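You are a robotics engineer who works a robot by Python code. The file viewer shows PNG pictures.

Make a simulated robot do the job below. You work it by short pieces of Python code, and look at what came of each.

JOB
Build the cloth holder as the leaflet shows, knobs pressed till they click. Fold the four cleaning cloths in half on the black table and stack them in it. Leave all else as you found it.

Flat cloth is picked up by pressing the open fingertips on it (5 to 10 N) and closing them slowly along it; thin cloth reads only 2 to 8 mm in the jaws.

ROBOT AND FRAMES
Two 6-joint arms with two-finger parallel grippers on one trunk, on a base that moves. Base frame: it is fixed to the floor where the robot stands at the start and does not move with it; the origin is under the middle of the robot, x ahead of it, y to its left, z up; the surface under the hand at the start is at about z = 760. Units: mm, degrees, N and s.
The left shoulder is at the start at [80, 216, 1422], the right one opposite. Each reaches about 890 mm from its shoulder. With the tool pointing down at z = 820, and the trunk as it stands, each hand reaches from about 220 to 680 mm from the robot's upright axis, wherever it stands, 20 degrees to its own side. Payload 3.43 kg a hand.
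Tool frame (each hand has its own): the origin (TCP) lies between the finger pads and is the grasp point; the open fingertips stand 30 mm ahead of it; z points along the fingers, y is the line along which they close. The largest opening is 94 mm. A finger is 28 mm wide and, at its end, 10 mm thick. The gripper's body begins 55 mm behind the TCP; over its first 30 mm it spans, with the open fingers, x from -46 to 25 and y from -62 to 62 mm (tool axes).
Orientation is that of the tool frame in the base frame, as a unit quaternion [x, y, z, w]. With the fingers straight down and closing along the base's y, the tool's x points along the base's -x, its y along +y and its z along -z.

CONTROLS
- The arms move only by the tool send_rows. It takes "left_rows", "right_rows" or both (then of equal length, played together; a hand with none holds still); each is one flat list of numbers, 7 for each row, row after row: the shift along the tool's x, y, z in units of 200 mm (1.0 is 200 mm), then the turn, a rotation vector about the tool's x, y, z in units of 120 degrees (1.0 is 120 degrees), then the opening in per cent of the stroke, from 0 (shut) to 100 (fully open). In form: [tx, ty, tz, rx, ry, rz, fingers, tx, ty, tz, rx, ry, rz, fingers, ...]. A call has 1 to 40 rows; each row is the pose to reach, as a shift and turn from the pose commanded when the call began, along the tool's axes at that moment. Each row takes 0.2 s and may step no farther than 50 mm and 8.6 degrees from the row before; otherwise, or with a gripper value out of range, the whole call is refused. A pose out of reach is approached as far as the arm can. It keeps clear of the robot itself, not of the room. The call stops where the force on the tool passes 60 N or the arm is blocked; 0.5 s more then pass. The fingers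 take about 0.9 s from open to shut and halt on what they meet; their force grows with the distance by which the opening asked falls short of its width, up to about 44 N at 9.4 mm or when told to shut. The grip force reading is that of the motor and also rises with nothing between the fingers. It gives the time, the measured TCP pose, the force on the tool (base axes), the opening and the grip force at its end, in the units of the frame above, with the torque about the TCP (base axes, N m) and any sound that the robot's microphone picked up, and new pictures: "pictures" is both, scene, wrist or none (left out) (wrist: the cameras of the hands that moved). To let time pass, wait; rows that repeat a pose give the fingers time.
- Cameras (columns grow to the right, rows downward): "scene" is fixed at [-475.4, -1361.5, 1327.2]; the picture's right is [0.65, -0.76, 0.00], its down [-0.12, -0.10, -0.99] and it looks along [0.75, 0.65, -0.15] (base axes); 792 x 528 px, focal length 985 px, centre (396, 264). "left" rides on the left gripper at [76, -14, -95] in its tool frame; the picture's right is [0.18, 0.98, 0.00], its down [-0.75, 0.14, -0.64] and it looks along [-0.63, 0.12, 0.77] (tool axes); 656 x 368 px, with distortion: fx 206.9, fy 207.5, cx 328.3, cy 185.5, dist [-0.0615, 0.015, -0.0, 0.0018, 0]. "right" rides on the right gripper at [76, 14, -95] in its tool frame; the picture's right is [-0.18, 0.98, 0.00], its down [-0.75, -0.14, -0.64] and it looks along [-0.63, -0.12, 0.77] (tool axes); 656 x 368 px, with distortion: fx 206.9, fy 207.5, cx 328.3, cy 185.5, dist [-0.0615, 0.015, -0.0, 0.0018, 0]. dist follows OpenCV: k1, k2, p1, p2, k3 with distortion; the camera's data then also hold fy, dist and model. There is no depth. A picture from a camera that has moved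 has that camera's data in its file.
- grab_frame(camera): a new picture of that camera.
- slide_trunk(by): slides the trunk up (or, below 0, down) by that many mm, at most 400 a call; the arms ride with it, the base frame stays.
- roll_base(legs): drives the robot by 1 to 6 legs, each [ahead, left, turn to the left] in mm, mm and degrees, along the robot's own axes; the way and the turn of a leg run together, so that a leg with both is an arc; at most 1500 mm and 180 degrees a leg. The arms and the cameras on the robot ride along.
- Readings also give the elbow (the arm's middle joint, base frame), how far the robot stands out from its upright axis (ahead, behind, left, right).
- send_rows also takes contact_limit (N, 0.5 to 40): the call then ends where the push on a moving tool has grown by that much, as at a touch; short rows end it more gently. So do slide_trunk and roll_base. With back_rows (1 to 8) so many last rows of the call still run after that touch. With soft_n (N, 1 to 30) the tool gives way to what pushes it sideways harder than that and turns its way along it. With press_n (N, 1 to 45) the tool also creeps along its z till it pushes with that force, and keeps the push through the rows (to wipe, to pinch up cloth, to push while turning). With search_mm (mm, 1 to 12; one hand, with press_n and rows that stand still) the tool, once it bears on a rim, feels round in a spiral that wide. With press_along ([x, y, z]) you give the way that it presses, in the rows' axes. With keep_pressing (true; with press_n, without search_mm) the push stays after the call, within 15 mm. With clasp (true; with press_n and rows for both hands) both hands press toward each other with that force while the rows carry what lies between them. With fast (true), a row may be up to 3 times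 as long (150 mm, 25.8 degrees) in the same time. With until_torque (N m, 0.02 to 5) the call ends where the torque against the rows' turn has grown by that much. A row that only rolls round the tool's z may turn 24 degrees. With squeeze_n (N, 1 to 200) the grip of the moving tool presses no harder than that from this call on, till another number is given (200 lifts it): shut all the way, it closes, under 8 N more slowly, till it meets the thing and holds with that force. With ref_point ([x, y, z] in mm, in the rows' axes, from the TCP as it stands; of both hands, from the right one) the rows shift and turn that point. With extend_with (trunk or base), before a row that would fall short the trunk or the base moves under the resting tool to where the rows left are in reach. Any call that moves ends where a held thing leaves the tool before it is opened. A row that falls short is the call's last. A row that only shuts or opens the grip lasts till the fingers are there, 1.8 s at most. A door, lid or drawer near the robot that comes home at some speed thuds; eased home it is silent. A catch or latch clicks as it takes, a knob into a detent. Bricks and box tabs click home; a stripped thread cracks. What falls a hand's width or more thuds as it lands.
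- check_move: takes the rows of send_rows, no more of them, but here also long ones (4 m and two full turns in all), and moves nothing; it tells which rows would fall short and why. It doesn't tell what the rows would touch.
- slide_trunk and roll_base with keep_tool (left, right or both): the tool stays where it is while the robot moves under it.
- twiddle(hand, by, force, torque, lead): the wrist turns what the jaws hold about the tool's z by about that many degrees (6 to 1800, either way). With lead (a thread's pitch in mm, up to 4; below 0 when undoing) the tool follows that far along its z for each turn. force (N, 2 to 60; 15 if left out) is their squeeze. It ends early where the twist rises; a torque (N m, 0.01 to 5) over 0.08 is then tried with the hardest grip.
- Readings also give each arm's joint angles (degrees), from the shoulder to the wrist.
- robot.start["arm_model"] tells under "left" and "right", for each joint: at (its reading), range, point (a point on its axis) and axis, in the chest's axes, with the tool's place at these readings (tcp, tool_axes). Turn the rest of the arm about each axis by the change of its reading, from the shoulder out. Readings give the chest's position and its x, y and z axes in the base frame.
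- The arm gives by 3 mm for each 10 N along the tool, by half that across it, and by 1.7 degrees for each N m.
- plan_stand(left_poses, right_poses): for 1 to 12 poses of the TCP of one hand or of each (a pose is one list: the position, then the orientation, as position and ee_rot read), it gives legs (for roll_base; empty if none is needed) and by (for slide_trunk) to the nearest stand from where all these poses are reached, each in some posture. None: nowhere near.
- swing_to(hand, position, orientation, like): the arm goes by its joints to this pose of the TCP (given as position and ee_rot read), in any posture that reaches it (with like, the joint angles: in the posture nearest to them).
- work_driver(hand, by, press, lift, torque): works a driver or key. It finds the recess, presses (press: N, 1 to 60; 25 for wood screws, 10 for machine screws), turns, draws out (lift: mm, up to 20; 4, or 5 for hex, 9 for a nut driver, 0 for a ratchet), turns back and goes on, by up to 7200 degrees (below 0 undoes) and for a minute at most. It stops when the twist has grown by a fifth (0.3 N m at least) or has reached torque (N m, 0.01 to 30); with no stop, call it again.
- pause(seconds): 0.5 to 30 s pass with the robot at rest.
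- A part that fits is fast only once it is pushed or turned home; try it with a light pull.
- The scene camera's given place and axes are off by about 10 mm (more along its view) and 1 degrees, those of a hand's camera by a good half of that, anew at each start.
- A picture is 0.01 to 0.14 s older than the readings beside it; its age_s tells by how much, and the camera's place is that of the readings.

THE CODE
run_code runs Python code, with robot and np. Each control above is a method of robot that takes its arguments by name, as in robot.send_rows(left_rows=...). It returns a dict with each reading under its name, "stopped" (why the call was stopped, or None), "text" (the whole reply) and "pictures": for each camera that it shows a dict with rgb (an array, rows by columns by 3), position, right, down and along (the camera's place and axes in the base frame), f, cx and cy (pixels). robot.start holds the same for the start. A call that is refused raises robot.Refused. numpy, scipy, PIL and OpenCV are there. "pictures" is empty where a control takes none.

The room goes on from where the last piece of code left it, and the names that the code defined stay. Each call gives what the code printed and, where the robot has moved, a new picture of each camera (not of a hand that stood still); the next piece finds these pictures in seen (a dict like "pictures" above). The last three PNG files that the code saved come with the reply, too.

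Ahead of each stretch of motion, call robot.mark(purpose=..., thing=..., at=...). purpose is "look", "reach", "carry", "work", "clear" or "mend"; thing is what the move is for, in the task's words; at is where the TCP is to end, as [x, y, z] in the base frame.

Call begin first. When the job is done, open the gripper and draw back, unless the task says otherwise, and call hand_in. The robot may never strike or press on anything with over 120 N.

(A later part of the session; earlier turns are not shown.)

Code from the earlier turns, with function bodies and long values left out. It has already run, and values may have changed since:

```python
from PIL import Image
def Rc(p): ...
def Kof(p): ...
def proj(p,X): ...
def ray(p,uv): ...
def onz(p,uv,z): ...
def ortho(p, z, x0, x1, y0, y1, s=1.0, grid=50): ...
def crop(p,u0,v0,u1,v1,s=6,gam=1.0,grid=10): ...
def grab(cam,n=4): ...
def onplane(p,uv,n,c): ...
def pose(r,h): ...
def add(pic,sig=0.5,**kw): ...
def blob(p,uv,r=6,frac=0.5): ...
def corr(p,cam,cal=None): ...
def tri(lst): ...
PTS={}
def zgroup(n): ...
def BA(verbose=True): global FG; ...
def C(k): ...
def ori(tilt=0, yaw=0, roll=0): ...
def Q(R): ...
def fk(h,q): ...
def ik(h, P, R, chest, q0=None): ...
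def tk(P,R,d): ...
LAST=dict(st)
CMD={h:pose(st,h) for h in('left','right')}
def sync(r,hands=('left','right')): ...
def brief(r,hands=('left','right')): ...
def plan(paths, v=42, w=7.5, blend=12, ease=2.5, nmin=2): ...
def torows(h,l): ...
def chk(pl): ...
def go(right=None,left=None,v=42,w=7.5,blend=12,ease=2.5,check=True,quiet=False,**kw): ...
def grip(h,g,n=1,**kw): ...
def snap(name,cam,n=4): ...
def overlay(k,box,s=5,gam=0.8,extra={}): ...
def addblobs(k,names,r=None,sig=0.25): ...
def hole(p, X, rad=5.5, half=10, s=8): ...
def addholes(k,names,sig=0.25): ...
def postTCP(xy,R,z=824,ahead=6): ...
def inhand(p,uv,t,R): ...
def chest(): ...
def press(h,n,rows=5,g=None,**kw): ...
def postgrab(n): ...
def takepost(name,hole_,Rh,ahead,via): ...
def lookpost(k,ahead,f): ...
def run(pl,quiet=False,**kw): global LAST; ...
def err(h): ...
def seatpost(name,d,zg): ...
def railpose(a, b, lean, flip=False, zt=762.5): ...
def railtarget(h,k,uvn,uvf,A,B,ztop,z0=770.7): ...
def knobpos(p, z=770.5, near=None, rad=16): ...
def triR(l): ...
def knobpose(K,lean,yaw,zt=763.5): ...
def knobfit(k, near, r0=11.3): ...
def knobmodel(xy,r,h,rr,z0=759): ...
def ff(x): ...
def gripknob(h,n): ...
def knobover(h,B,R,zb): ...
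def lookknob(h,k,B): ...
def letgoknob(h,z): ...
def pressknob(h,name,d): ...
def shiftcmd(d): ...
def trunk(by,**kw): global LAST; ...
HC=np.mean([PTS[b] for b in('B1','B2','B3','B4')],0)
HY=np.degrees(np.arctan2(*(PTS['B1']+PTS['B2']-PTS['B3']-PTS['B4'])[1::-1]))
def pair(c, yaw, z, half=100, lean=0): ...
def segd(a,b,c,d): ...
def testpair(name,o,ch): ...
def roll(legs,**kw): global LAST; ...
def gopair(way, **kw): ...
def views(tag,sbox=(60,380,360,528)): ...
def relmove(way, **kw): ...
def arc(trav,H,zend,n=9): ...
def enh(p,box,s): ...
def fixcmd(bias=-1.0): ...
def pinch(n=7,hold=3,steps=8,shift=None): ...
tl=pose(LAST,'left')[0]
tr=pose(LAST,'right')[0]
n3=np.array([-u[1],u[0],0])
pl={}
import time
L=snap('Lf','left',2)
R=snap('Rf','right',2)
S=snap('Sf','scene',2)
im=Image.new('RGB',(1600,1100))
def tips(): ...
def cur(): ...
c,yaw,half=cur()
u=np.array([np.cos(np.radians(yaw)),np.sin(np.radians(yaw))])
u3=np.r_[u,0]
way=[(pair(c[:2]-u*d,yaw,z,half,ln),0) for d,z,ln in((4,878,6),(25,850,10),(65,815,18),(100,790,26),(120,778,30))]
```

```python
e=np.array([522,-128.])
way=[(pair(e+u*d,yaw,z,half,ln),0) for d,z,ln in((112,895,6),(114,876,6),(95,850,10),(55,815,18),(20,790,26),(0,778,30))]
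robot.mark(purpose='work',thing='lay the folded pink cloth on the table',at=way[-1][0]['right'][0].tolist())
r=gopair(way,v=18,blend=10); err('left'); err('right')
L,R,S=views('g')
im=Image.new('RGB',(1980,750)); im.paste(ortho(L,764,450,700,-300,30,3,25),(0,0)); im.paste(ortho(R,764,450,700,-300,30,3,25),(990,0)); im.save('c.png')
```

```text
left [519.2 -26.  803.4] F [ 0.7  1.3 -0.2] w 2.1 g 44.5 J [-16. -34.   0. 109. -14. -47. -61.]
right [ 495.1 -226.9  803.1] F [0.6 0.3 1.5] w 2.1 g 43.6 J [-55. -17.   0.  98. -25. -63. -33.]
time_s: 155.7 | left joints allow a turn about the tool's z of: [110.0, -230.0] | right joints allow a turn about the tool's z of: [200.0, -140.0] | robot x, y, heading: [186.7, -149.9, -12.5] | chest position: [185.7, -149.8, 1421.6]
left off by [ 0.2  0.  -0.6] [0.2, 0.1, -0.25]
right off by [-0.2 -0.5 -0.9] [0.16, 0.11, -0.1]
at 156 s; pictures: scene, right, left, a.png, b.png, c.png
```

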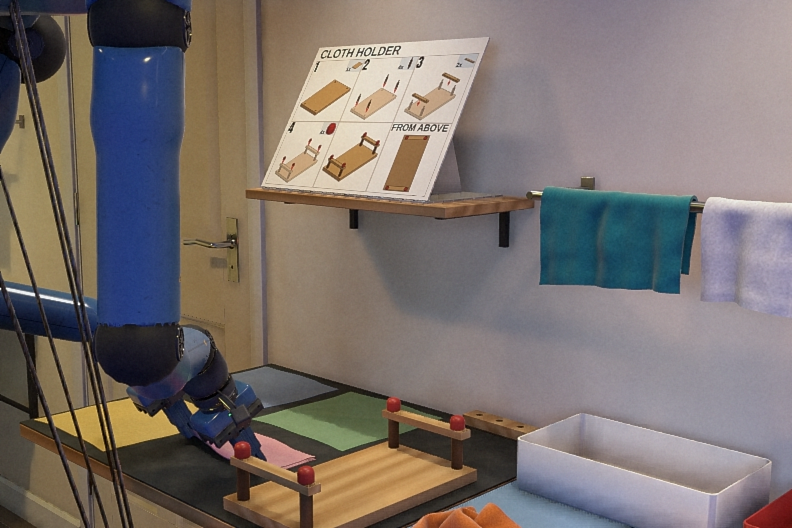

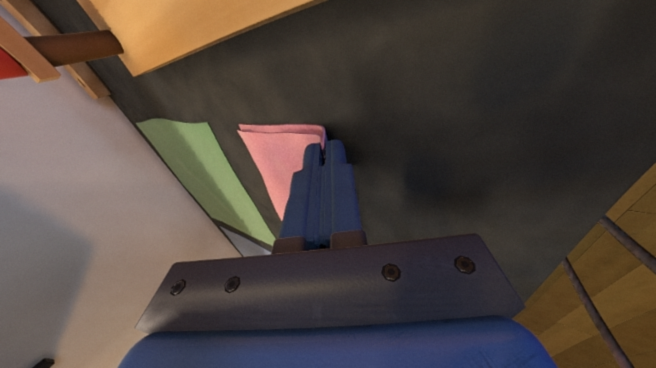

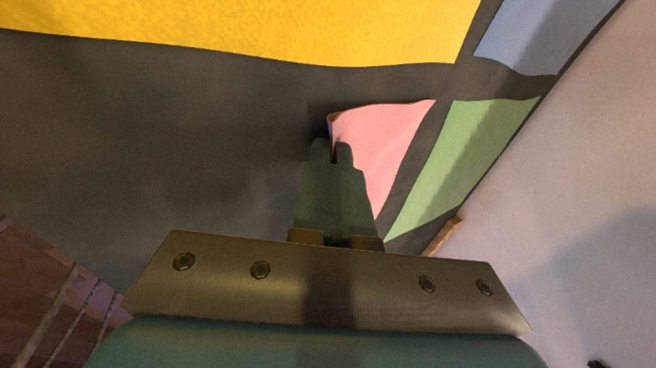

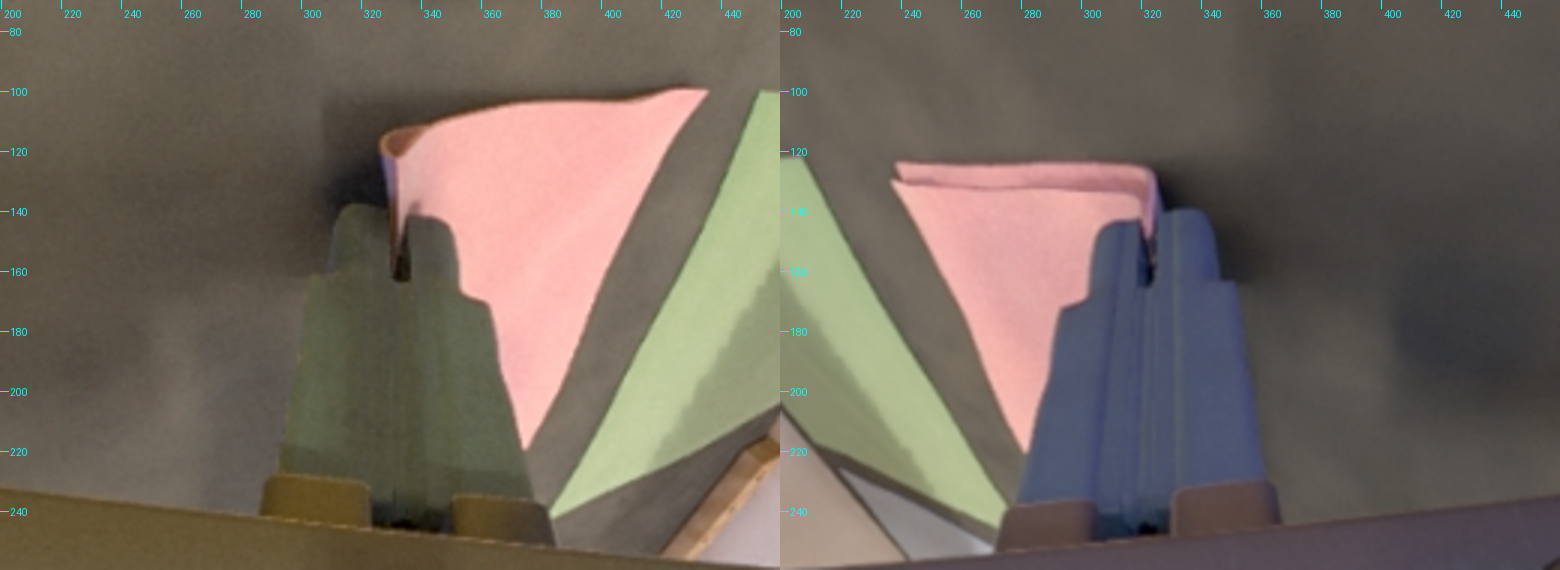

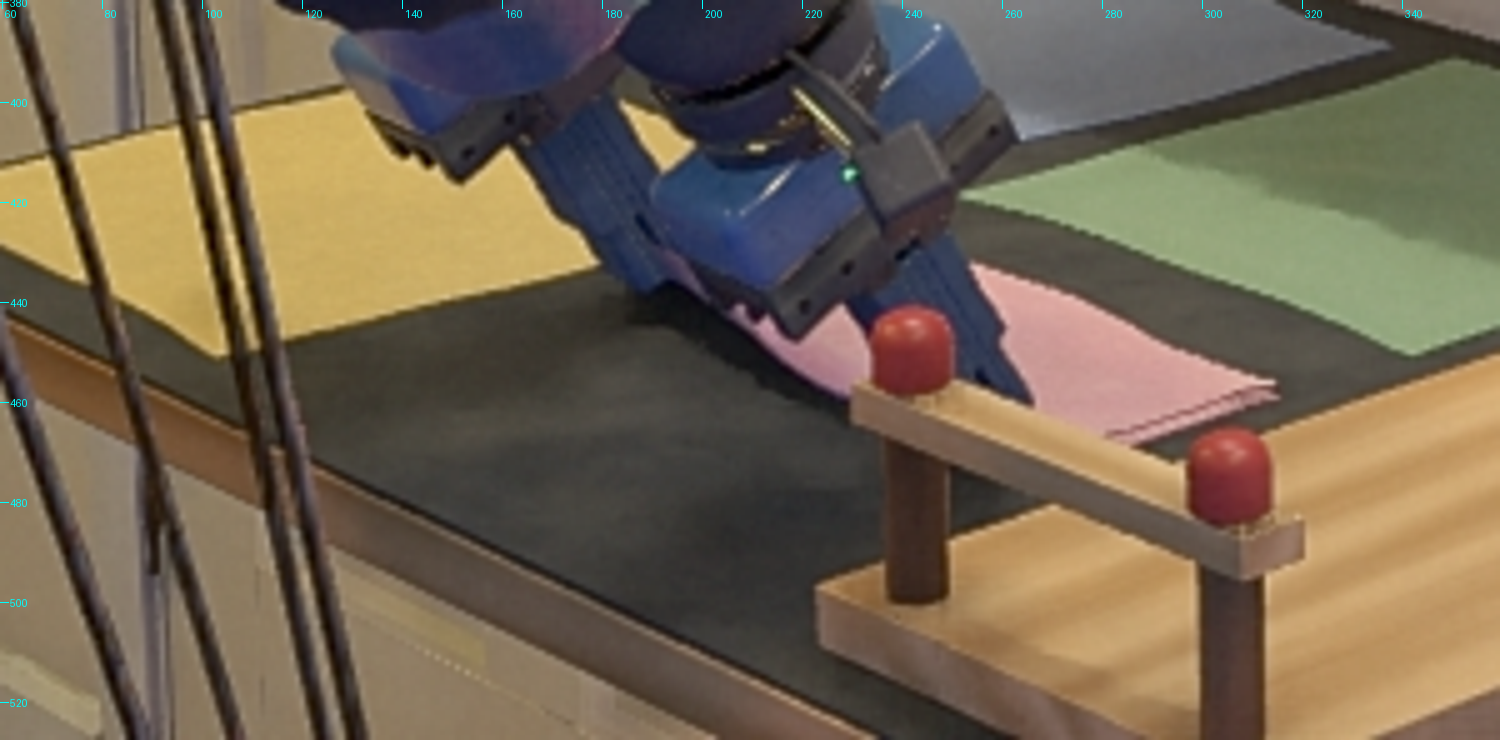

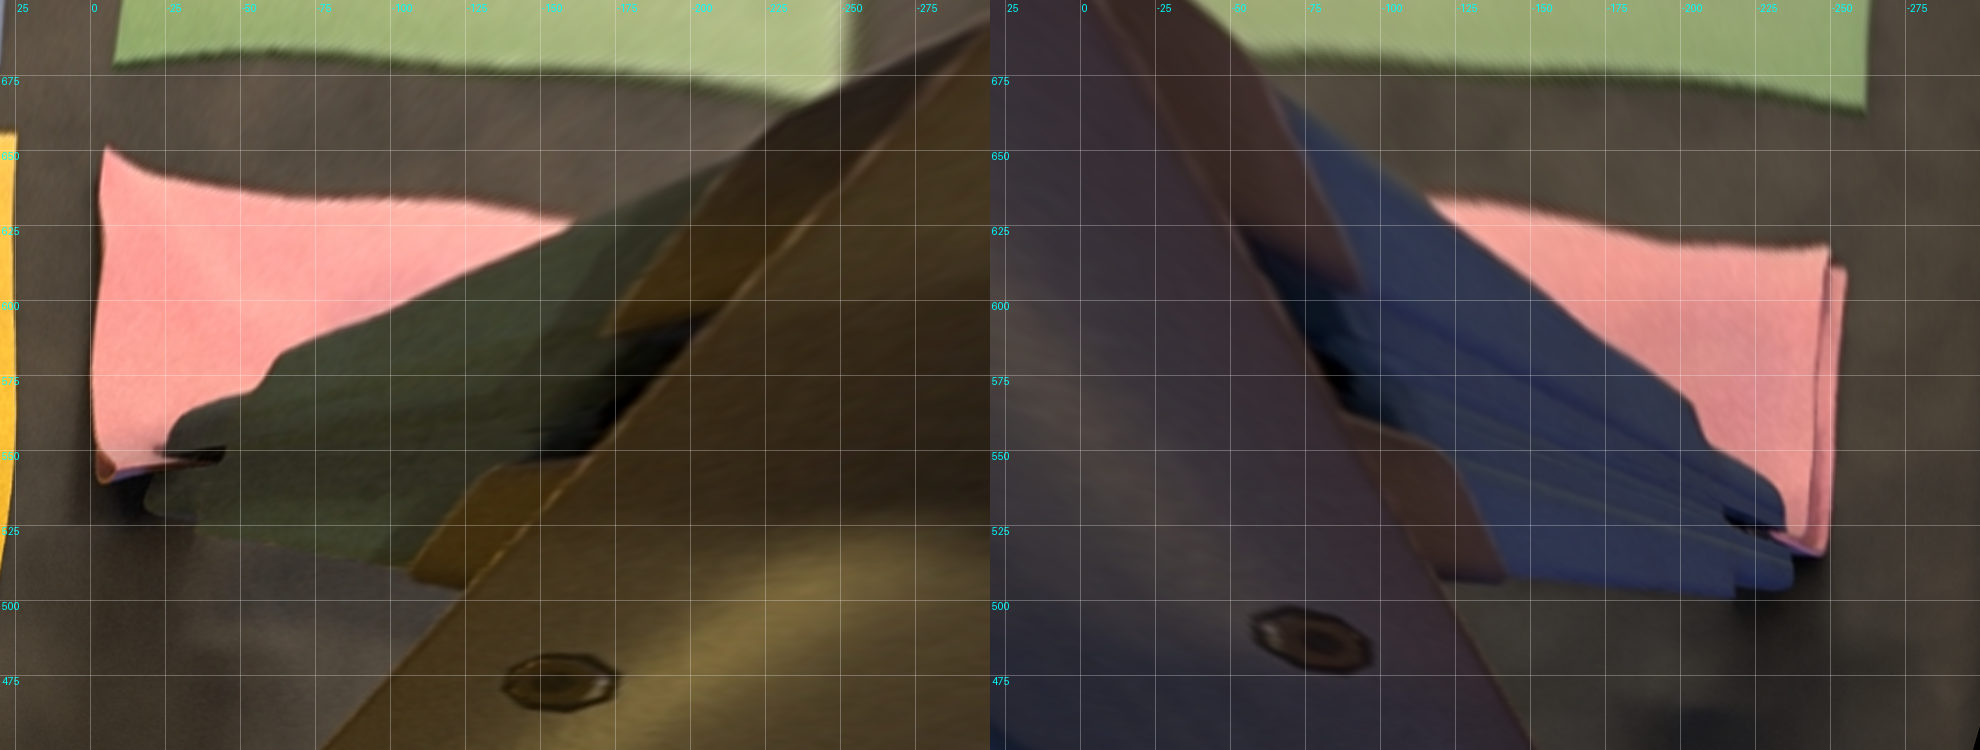

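```python
def relpair(e,yaw,half,z0,lean0,lean1=6,w=38,rise=32,adv=4):
    u=np.array([np.cos(np.radians(yaw)),np.sin(np.radians(yaw))])
    seq=[(0,z0,lean0,12),(-2,z0+2,lean0,24),(-5,z0+6,lean0,30),(-11,z0+14,lean0-1,w),(-15,z0+23,lean0-6,w),(-12,z0+rise-2,(lean0+lean1)/2,w),(-4,z0+rise,lean1+5,w),(adv,z0+rise-3,lean1,w)]
    pl={'left':[],'right':[]}
    for d,z,ln,g in seq:
        o=pair(e+u*d,yaw,z,half,ln)
        for h in pl: pl[h].append((o[h][0],o[h][1],g))
    return pl
robot.mark(purpose='clear',thing='pink cloth',at=(CMD['right'][0]+[0,0,30]).tolist())
pl=relpair(e,yaw,half,778,30); print(chk(pl)); r=run(pl)
def both(L,R,x0=450,x1=700,y0=-300,y1=30,z=764,s=3):
    a=ortho(L,z,x0,x1,y0,y1,s,25); b=ortho(R,z,x0,x1,y0,y1,s,25); im=Image.new('RGB',(2*a.size[0],a.size[1])); im.paste(a,(0,0)); im.paste(b,(a.size[0],0)); im.save('c.png')
L,R,S=views('h'); both(L,R)
```

```text
every row is in reach
left [535.1 -28.  835.8] F [-1.8  0.4  0.6] w 38.5 g 0.0 J [ -7. -22.   0. 113.  -2. -85. -78.]
right [ 511.6 -228.5  835.5] F [0.4 0.4 0.7] w 38.1 g 0.0 J [-41.  -7.   0. 100.  -3. -88. -54.]
time_s: 158.9 | left joints allow a turn about the tool's z of: [90.0, -250.0] | right joints allow a turn about the tool's z of: [220.0, -110.0] | robot x, y, heading: [186.7, -149.9, -12.5] | chest position: [186.2, -149.7, 1421.6]
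at 159 s; pictures: scene, right, left, a.png, b.png, c.png
```

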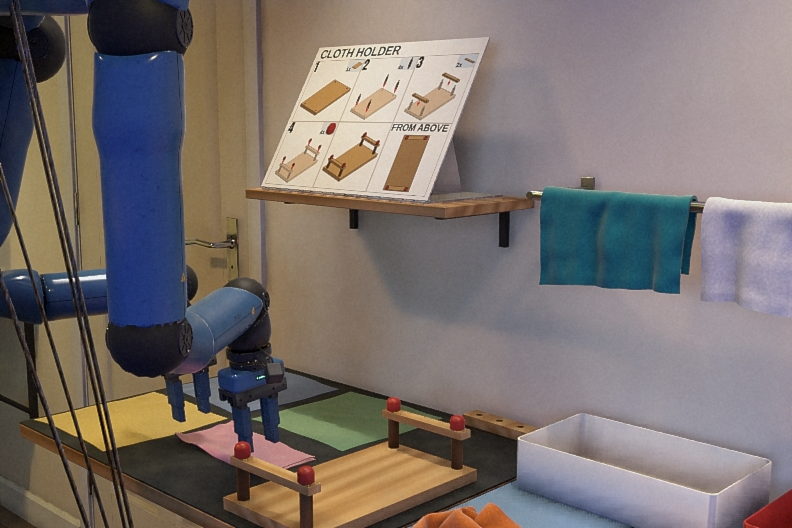

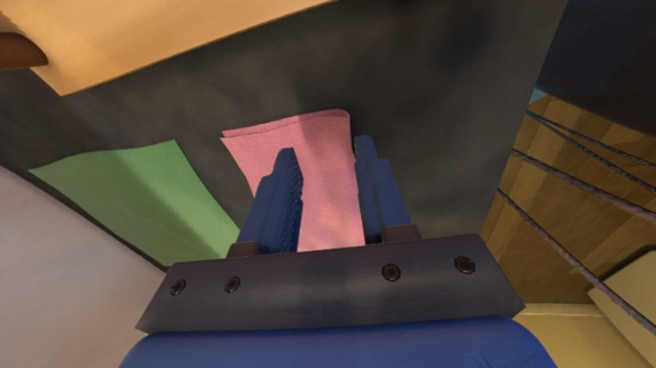

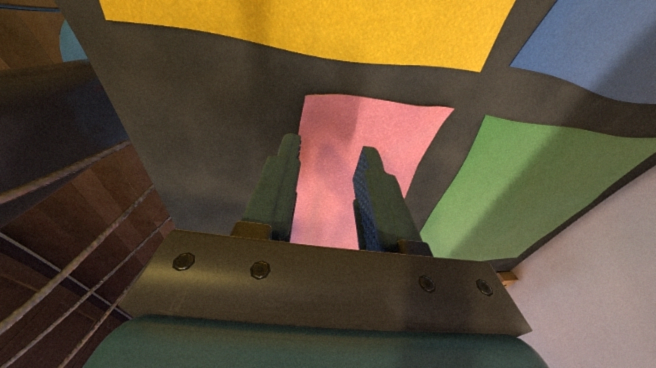

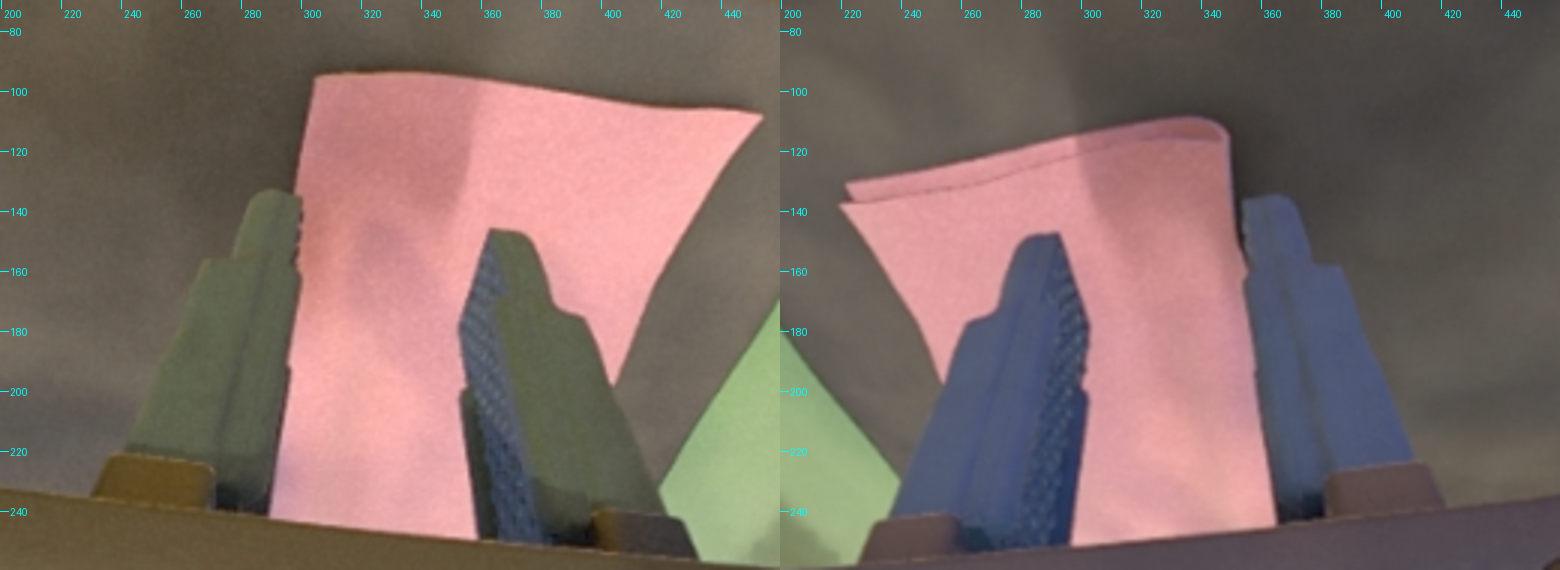

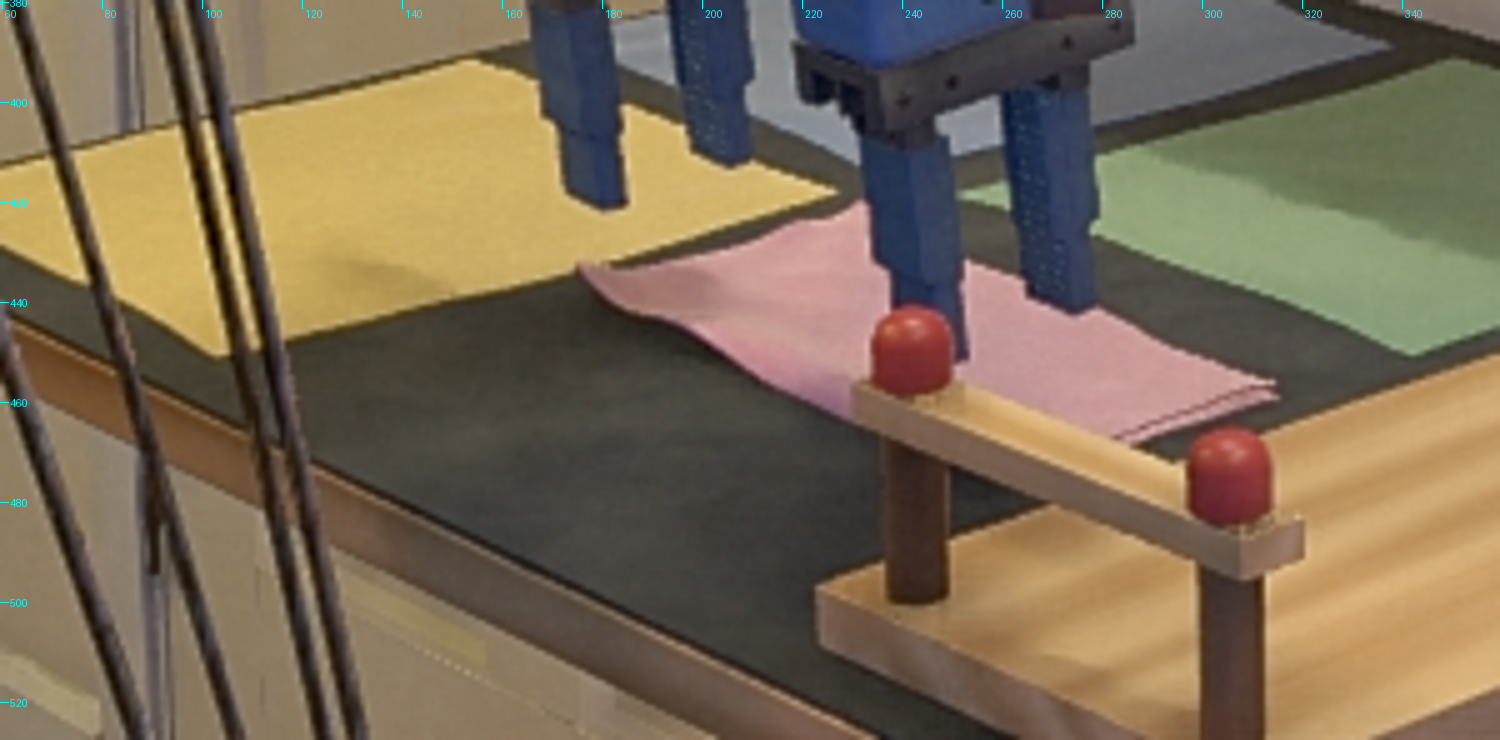

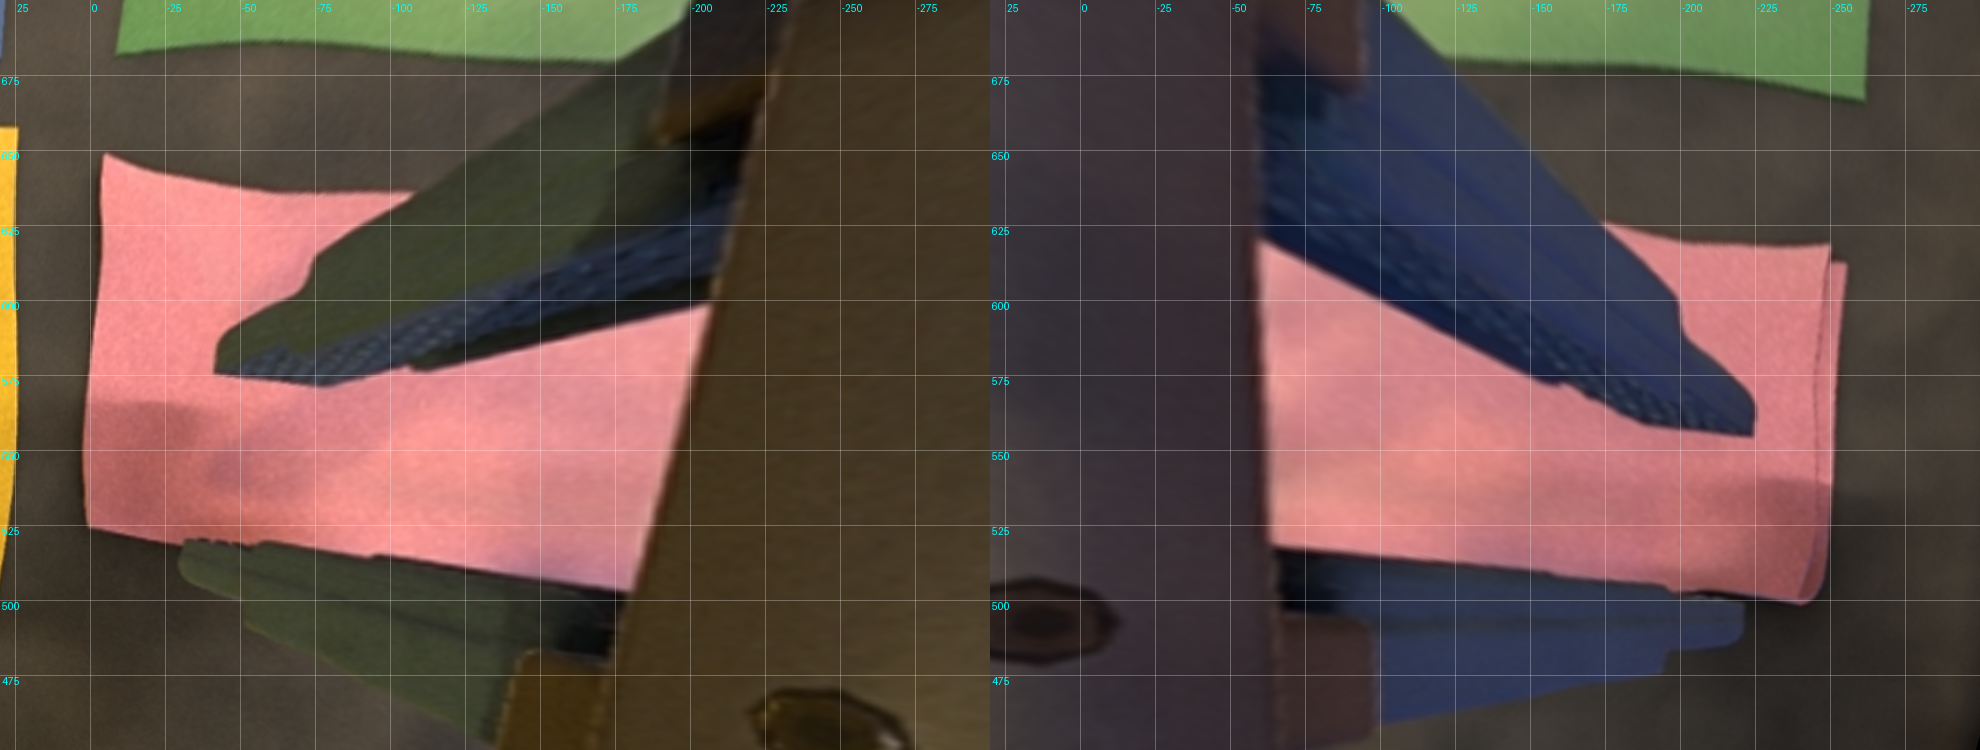

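```python
def dirv(yaw): return np.array([np.cos(np.radians(yaw)),np.sin(np.radians(yaw))])
YH=HY-90; UH=dirv(YH)
def railgap(c,yaw,L=128):
    n=dirv(yaw+90); a=np.r_[c[:2]+n*L,0]; b=np.r_[c[:2]-n*L,0]; g=[]
    for p,q in(('B1','B2'),('B3','B4')):
        P=np.r_[PTS[p][:2],0]; Qq=np.r_[PTS[q][:2],0]; d=(Qq-P)/136; g.append(segd(a,b,P-d*8,Qq+d*8)-12)
    return min(g)
def holderway(half,zs,off=0):
    e=HC[:2]-UH*(51-off)
    return [(pair(e+UH*d,YH,zs+z,half,ln),0) for d,z,ln in((85,132,6),(112,128,6),(114,115,6),(95,89,10),(55,54,18),(20,29,26),(0,17,30))],e
def carryway(c,yaw,half,zt):
    W=[(c+dirv(yaw)*3,yaw,800),(c+dirv(yaw)*18,yaw,860),(np.array([543,-165.]),-22,zt-4),(np.array([548,-232.]),-60,zt),(np.array([549,-300.]),-90,zt),(HC[:2]-UH*50,YH,zt)]
    print([round(railgap(w[0],w[1])) for w in W])
    return [(pair(p,y,z,half,6),0) for p,y,z in W]
fl=np.array([521,-22.]); fr=np.array([501,-221.]); cf=(fl+fr)/2; yaw=np.degrees(np.arctan2(*(fl-fr)[::-1]))-90; u=dirv(yaw); u3=np.r_[u,0]; half=100
def chkway(way,start=None,**kw):
    sv=dict(CMD)
    if start: CMD.update(start)
    pl=plan({h:[(o[h][0],o[h][1],g) for o,g in way] for h in('left','right')},**kw); CMD.update(sv)
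    if start: pl={h:[start[h]+(0,)]+l for h,l in pl.items()}
    n=len(pl['left']); out=[]
    for i in range(0,n,39): out.append(chk({h:(l[max(i-1,0):i+39] if i==0 else l[:i:8]+l[i:i+32]) for h,l in pl.items()}))
    return n,out
o=pair(cf+u*9,yaw,768,half,6)
hw,eh=holderway(half,781)
print(chkway(carryway(cf+u*23,yaw,half,915)+hw,start=pair(cf+u*23,yaw,763,half,6),v=32))
```

```text
[135, 148, 95, 38, 22, 12]
(29, ['every row is in reach'])
at 159 s; pictures: scene
```

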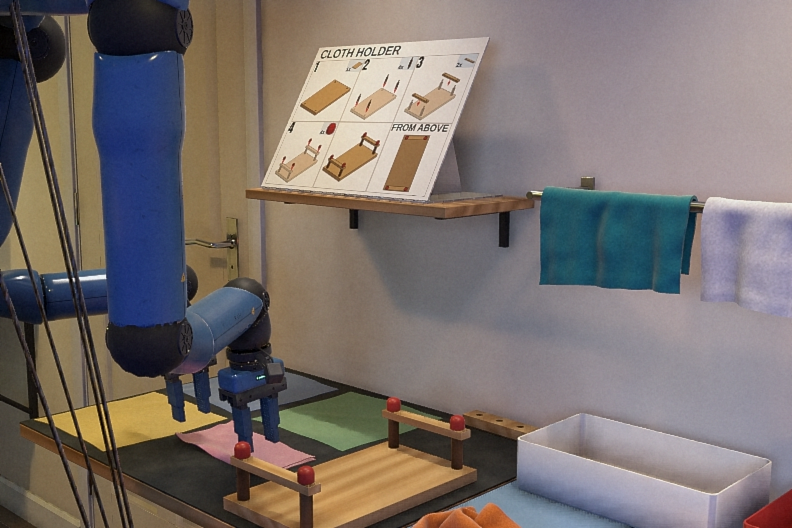

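```python
fixcmd()
robot.mark(purpose='reach',thing='folded pink cloth',at=o['right'][0].tolist())
r=gopair([(pair(cf+u*9,yaw,785,half,6),38),(o,38)],v=20,ease=1.5,quiet=True)
r=pinch(7,shift=u3*14)
L,R,S=views('i')
```

```text
left [538.8 -23.6 791.6] F [-6.7  1.1  6.4] w 7.3 g 8.0 J [ -5. -20.   0. 104.  -1. -78. -78.]
right [ 519.5 -222.8  792.3] F [-3.5  1.2  4.3] w 5.9 g 7.2 J [-42.  -4.   0.  90.  -4. -81. -55.]
time_s: 163.6 | left joints allow a turn about the tool's z of: [90.0, -250.0] | right joints allow a turn about the tool's z of: [220.0, -110.0] | robot x, y, heading: [186.7, -149.9, -12.5] | chest position: [184.0, -149.7, 1421.6]
at 164 s; pictures: scene, right, left, a.png, b.png
```

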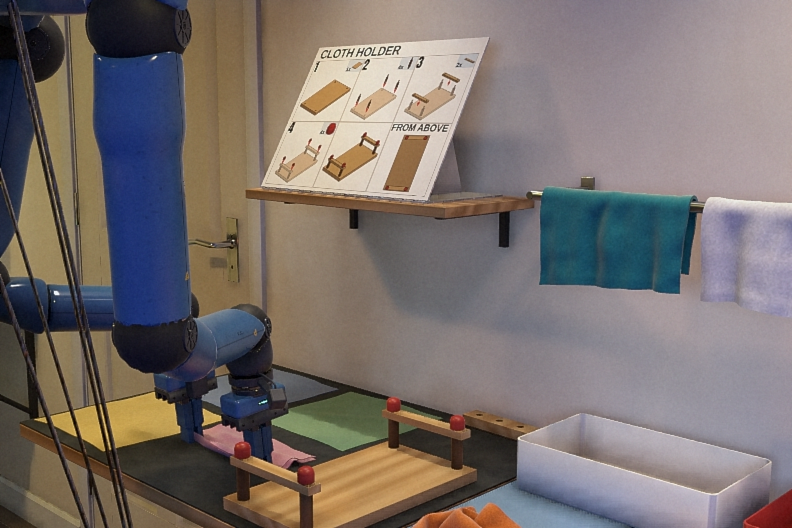

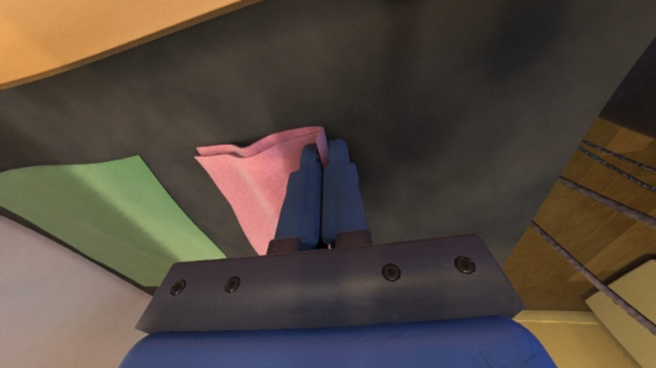

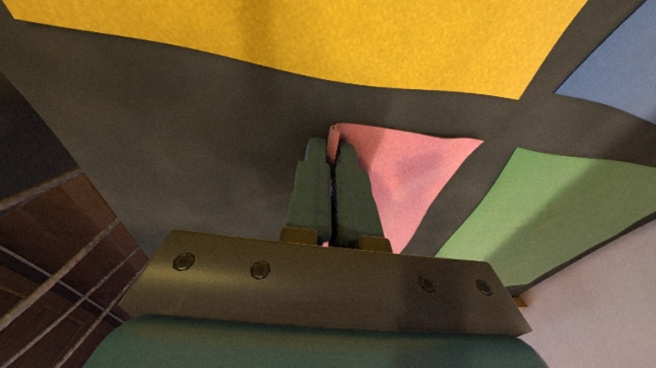

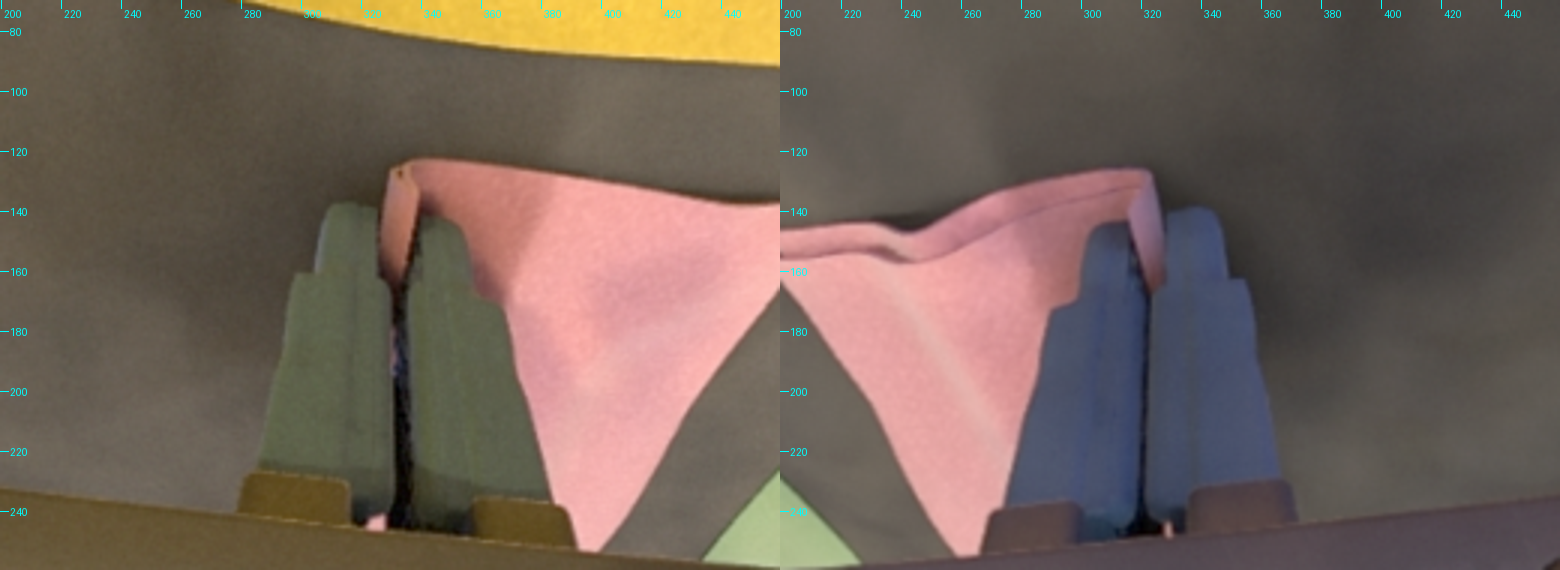

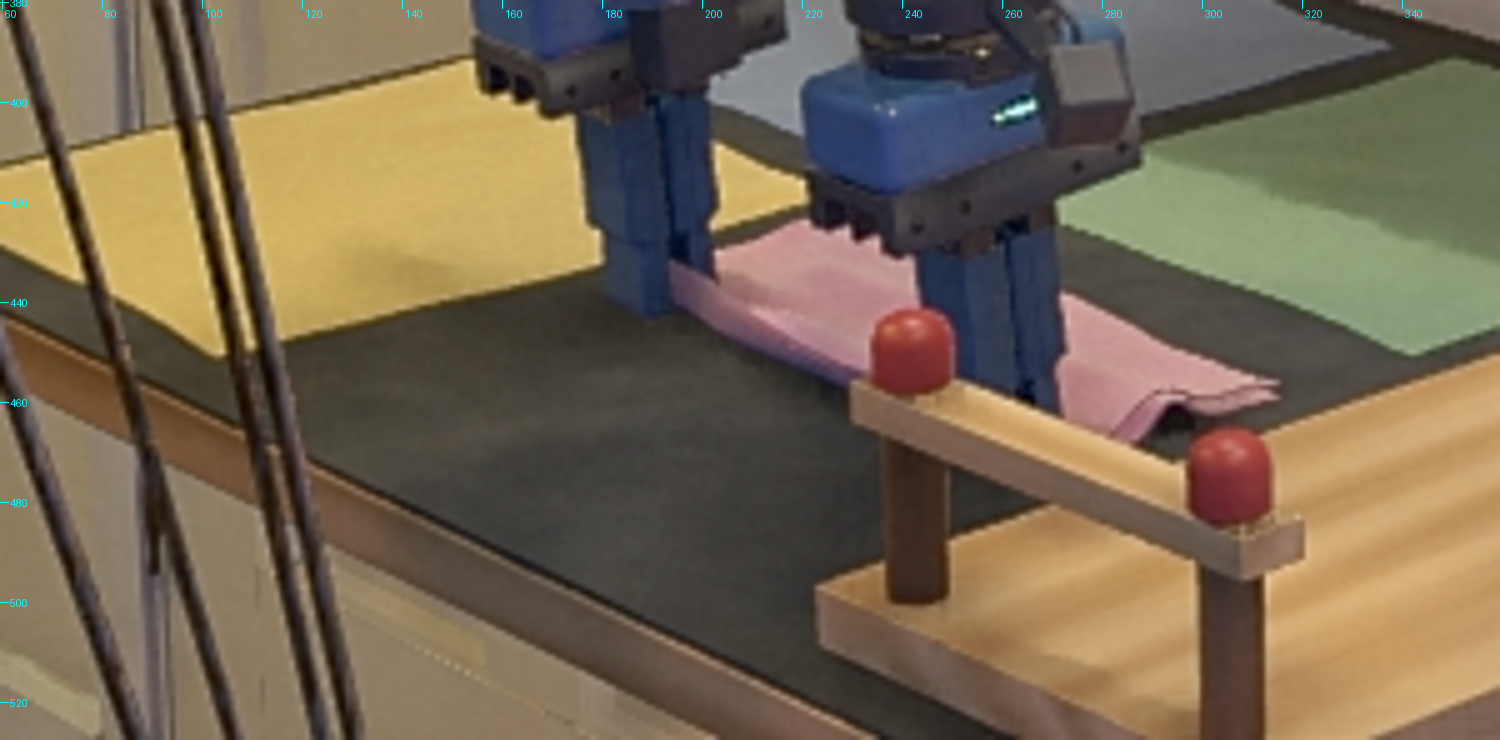

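```python
for h in CMD: CMD[h]=(CMD[h][0]+u3*2.5+[0,0,0.7],CMD[h][1])
c,yaw,half=cur(); half=101
hw,eh=holderway(half,781)
way=carryway(c[:2],yaw,half,915)+hw[:2]
robot.mark(purpose='carry',thing='folded pink cloth',at=hw[-1][0]['right'][0].tolist())
r=gopair(way,v=32,ease=3); err('left'); err('right')
L,R,S=views('j',(220,340,520,528))
```

```text
[137, 149, 95, 38, 22, 12]
left [ 639.6 -472.1  936.6] F [-0.7  2.4 -0.3] w 2.4 g 44.1 J [ -44.   44.    0.   44.    4.  -84. -128.]
right [ 436.7 -459.4  938.8] F [0.5 0.9 0. ] w 2.4 g 43.7 J [   3.  -19.    0.  129.   -6. -109.  -14.]
time_s: 168.7 | left joints allow a turn about the tool's z of: [40.0, -300.0] | right joints allow a turn about the tool's z of: [180.0, -150.0] | robot x, y, heading: [186.6, -149.9, -12.5] | chest position: [185.7, -149.8, 1421.6]
left off by [-0.2 -0.4 -2.2] [0.38, 0.03, -0.06]
right off by [-1.5 -0.  -0. ] [-0.08, 0.05, 0.05]
at 169 s; pictures: scene, right, left, a.png, b.png
```

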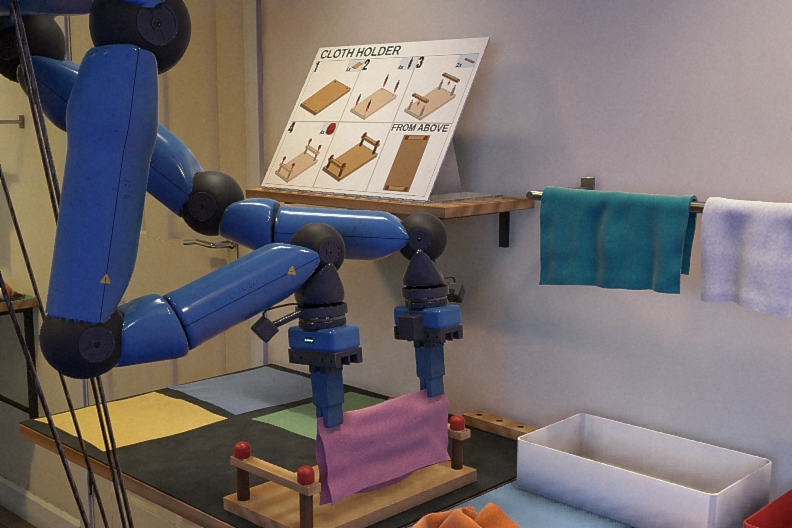

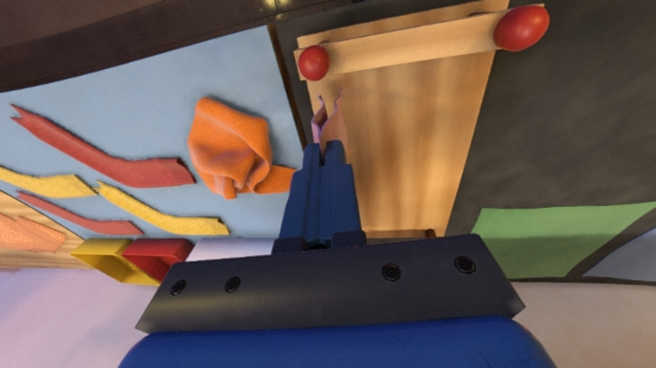

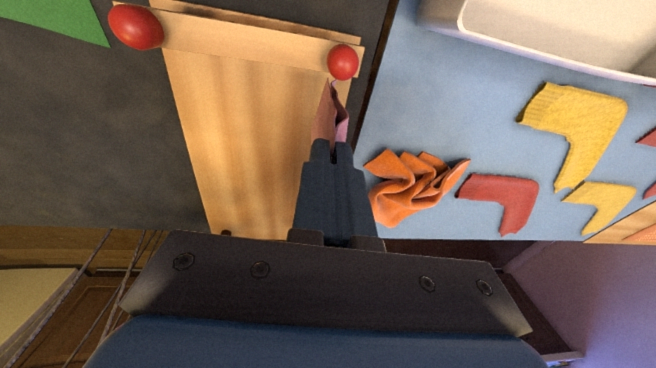

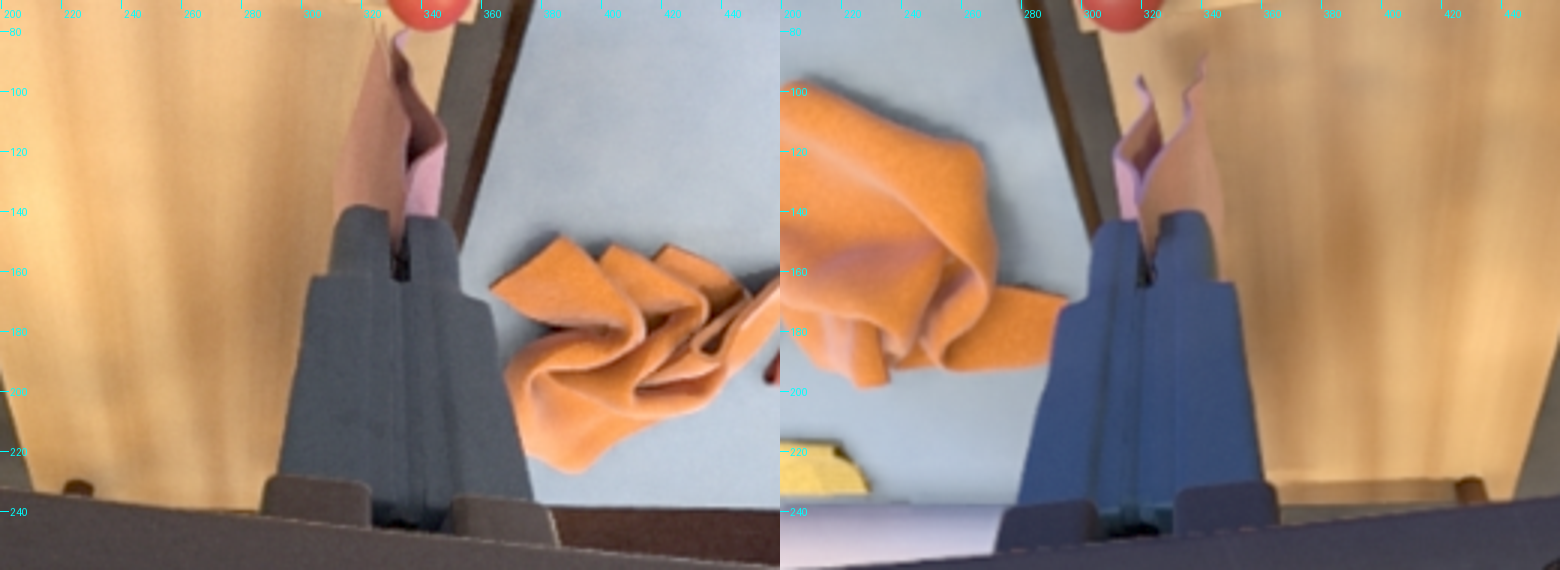

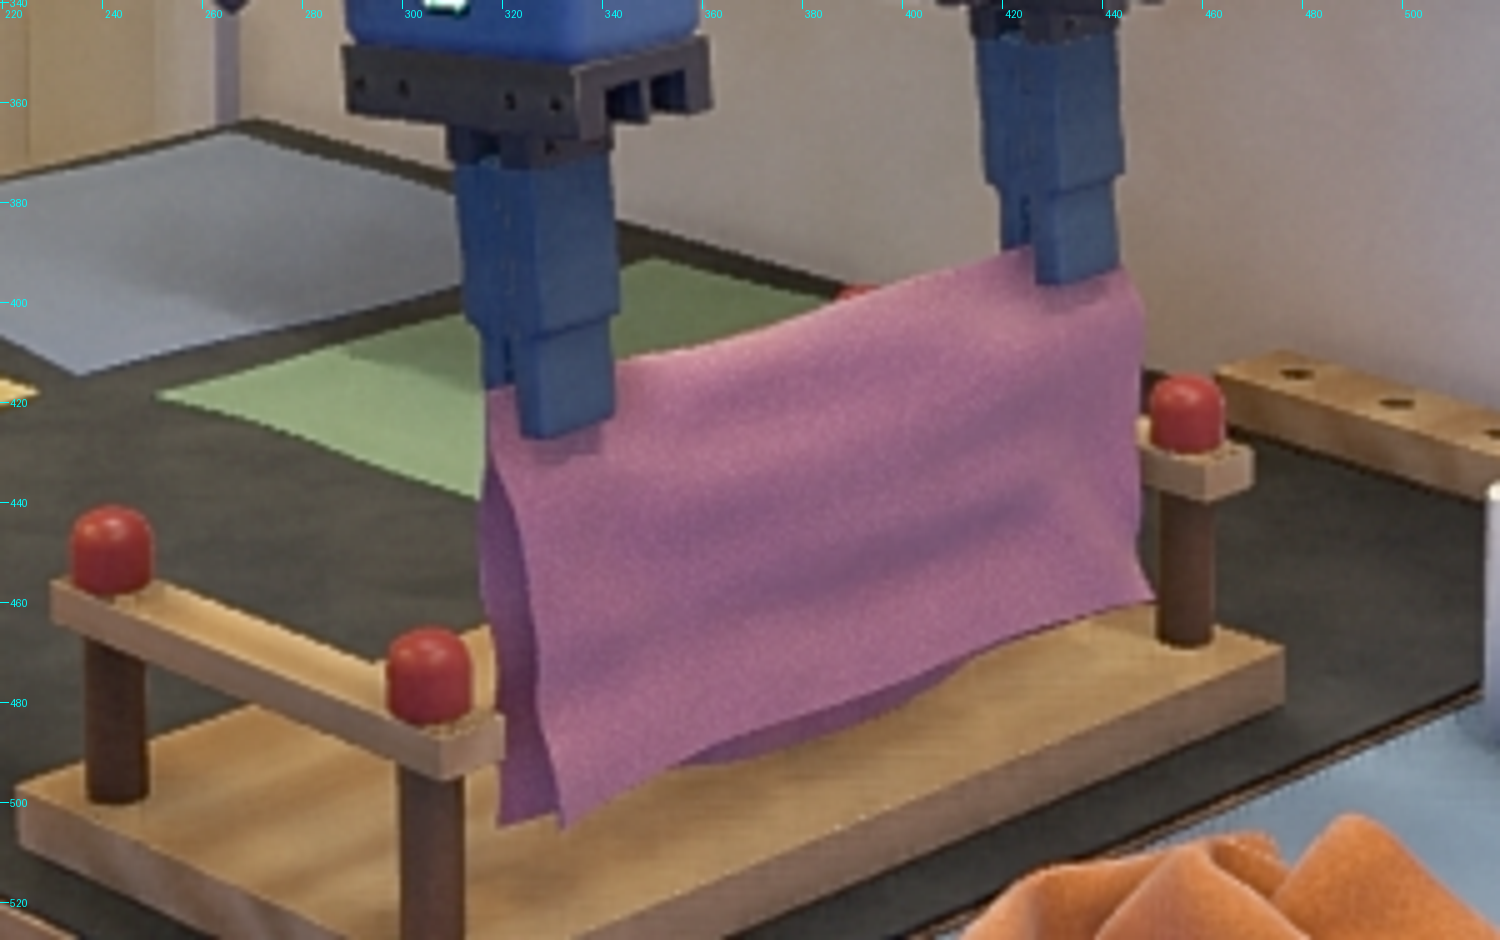

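```python
robot.mark(purpose='carry',thing='folded pink cloth into the holder',at=hw[-1][0]['right'][0].tolist())
r=gopair(hw[2:],v=18,blend=10); err('left'); err('right')
L,R,S=views('k',(200,380,500,528)); both(L,R,380,720,-530,-280,784)
```

```text
left [ 646.8 -347.9  821.6] F [-0.2  0.1  1.2] w 2.4 g 43.7 J [ -28.   17.    0.   64.   26.  -64. -152.]
right [ 444.4 -335.5  823.8] F [ 1.9 -0.2  1.5] w 2.4 g 44.5 J [ -44.  -12.    0.   98.  -25. -103.   33.]
time_s: 172.1 | left joints allow a turn about the tool's z of: [20.0, -320.0] | right joints allow a turn about the tool's z of: [130.0, -200.0] | robot x, y, heading: [186.6, -149.9, -12.5] | chest position: [185.7, -149.9, 1421.6]
left off by [-0.6  0.2 -2.4] [0.09, -0.15, -0.14]
right off by [-1.3  0.3 -0.2] [-0.05, -0.0, -0.06]
at 172 s; pictures: scene, right, left, a.png, b.png, c.png
```

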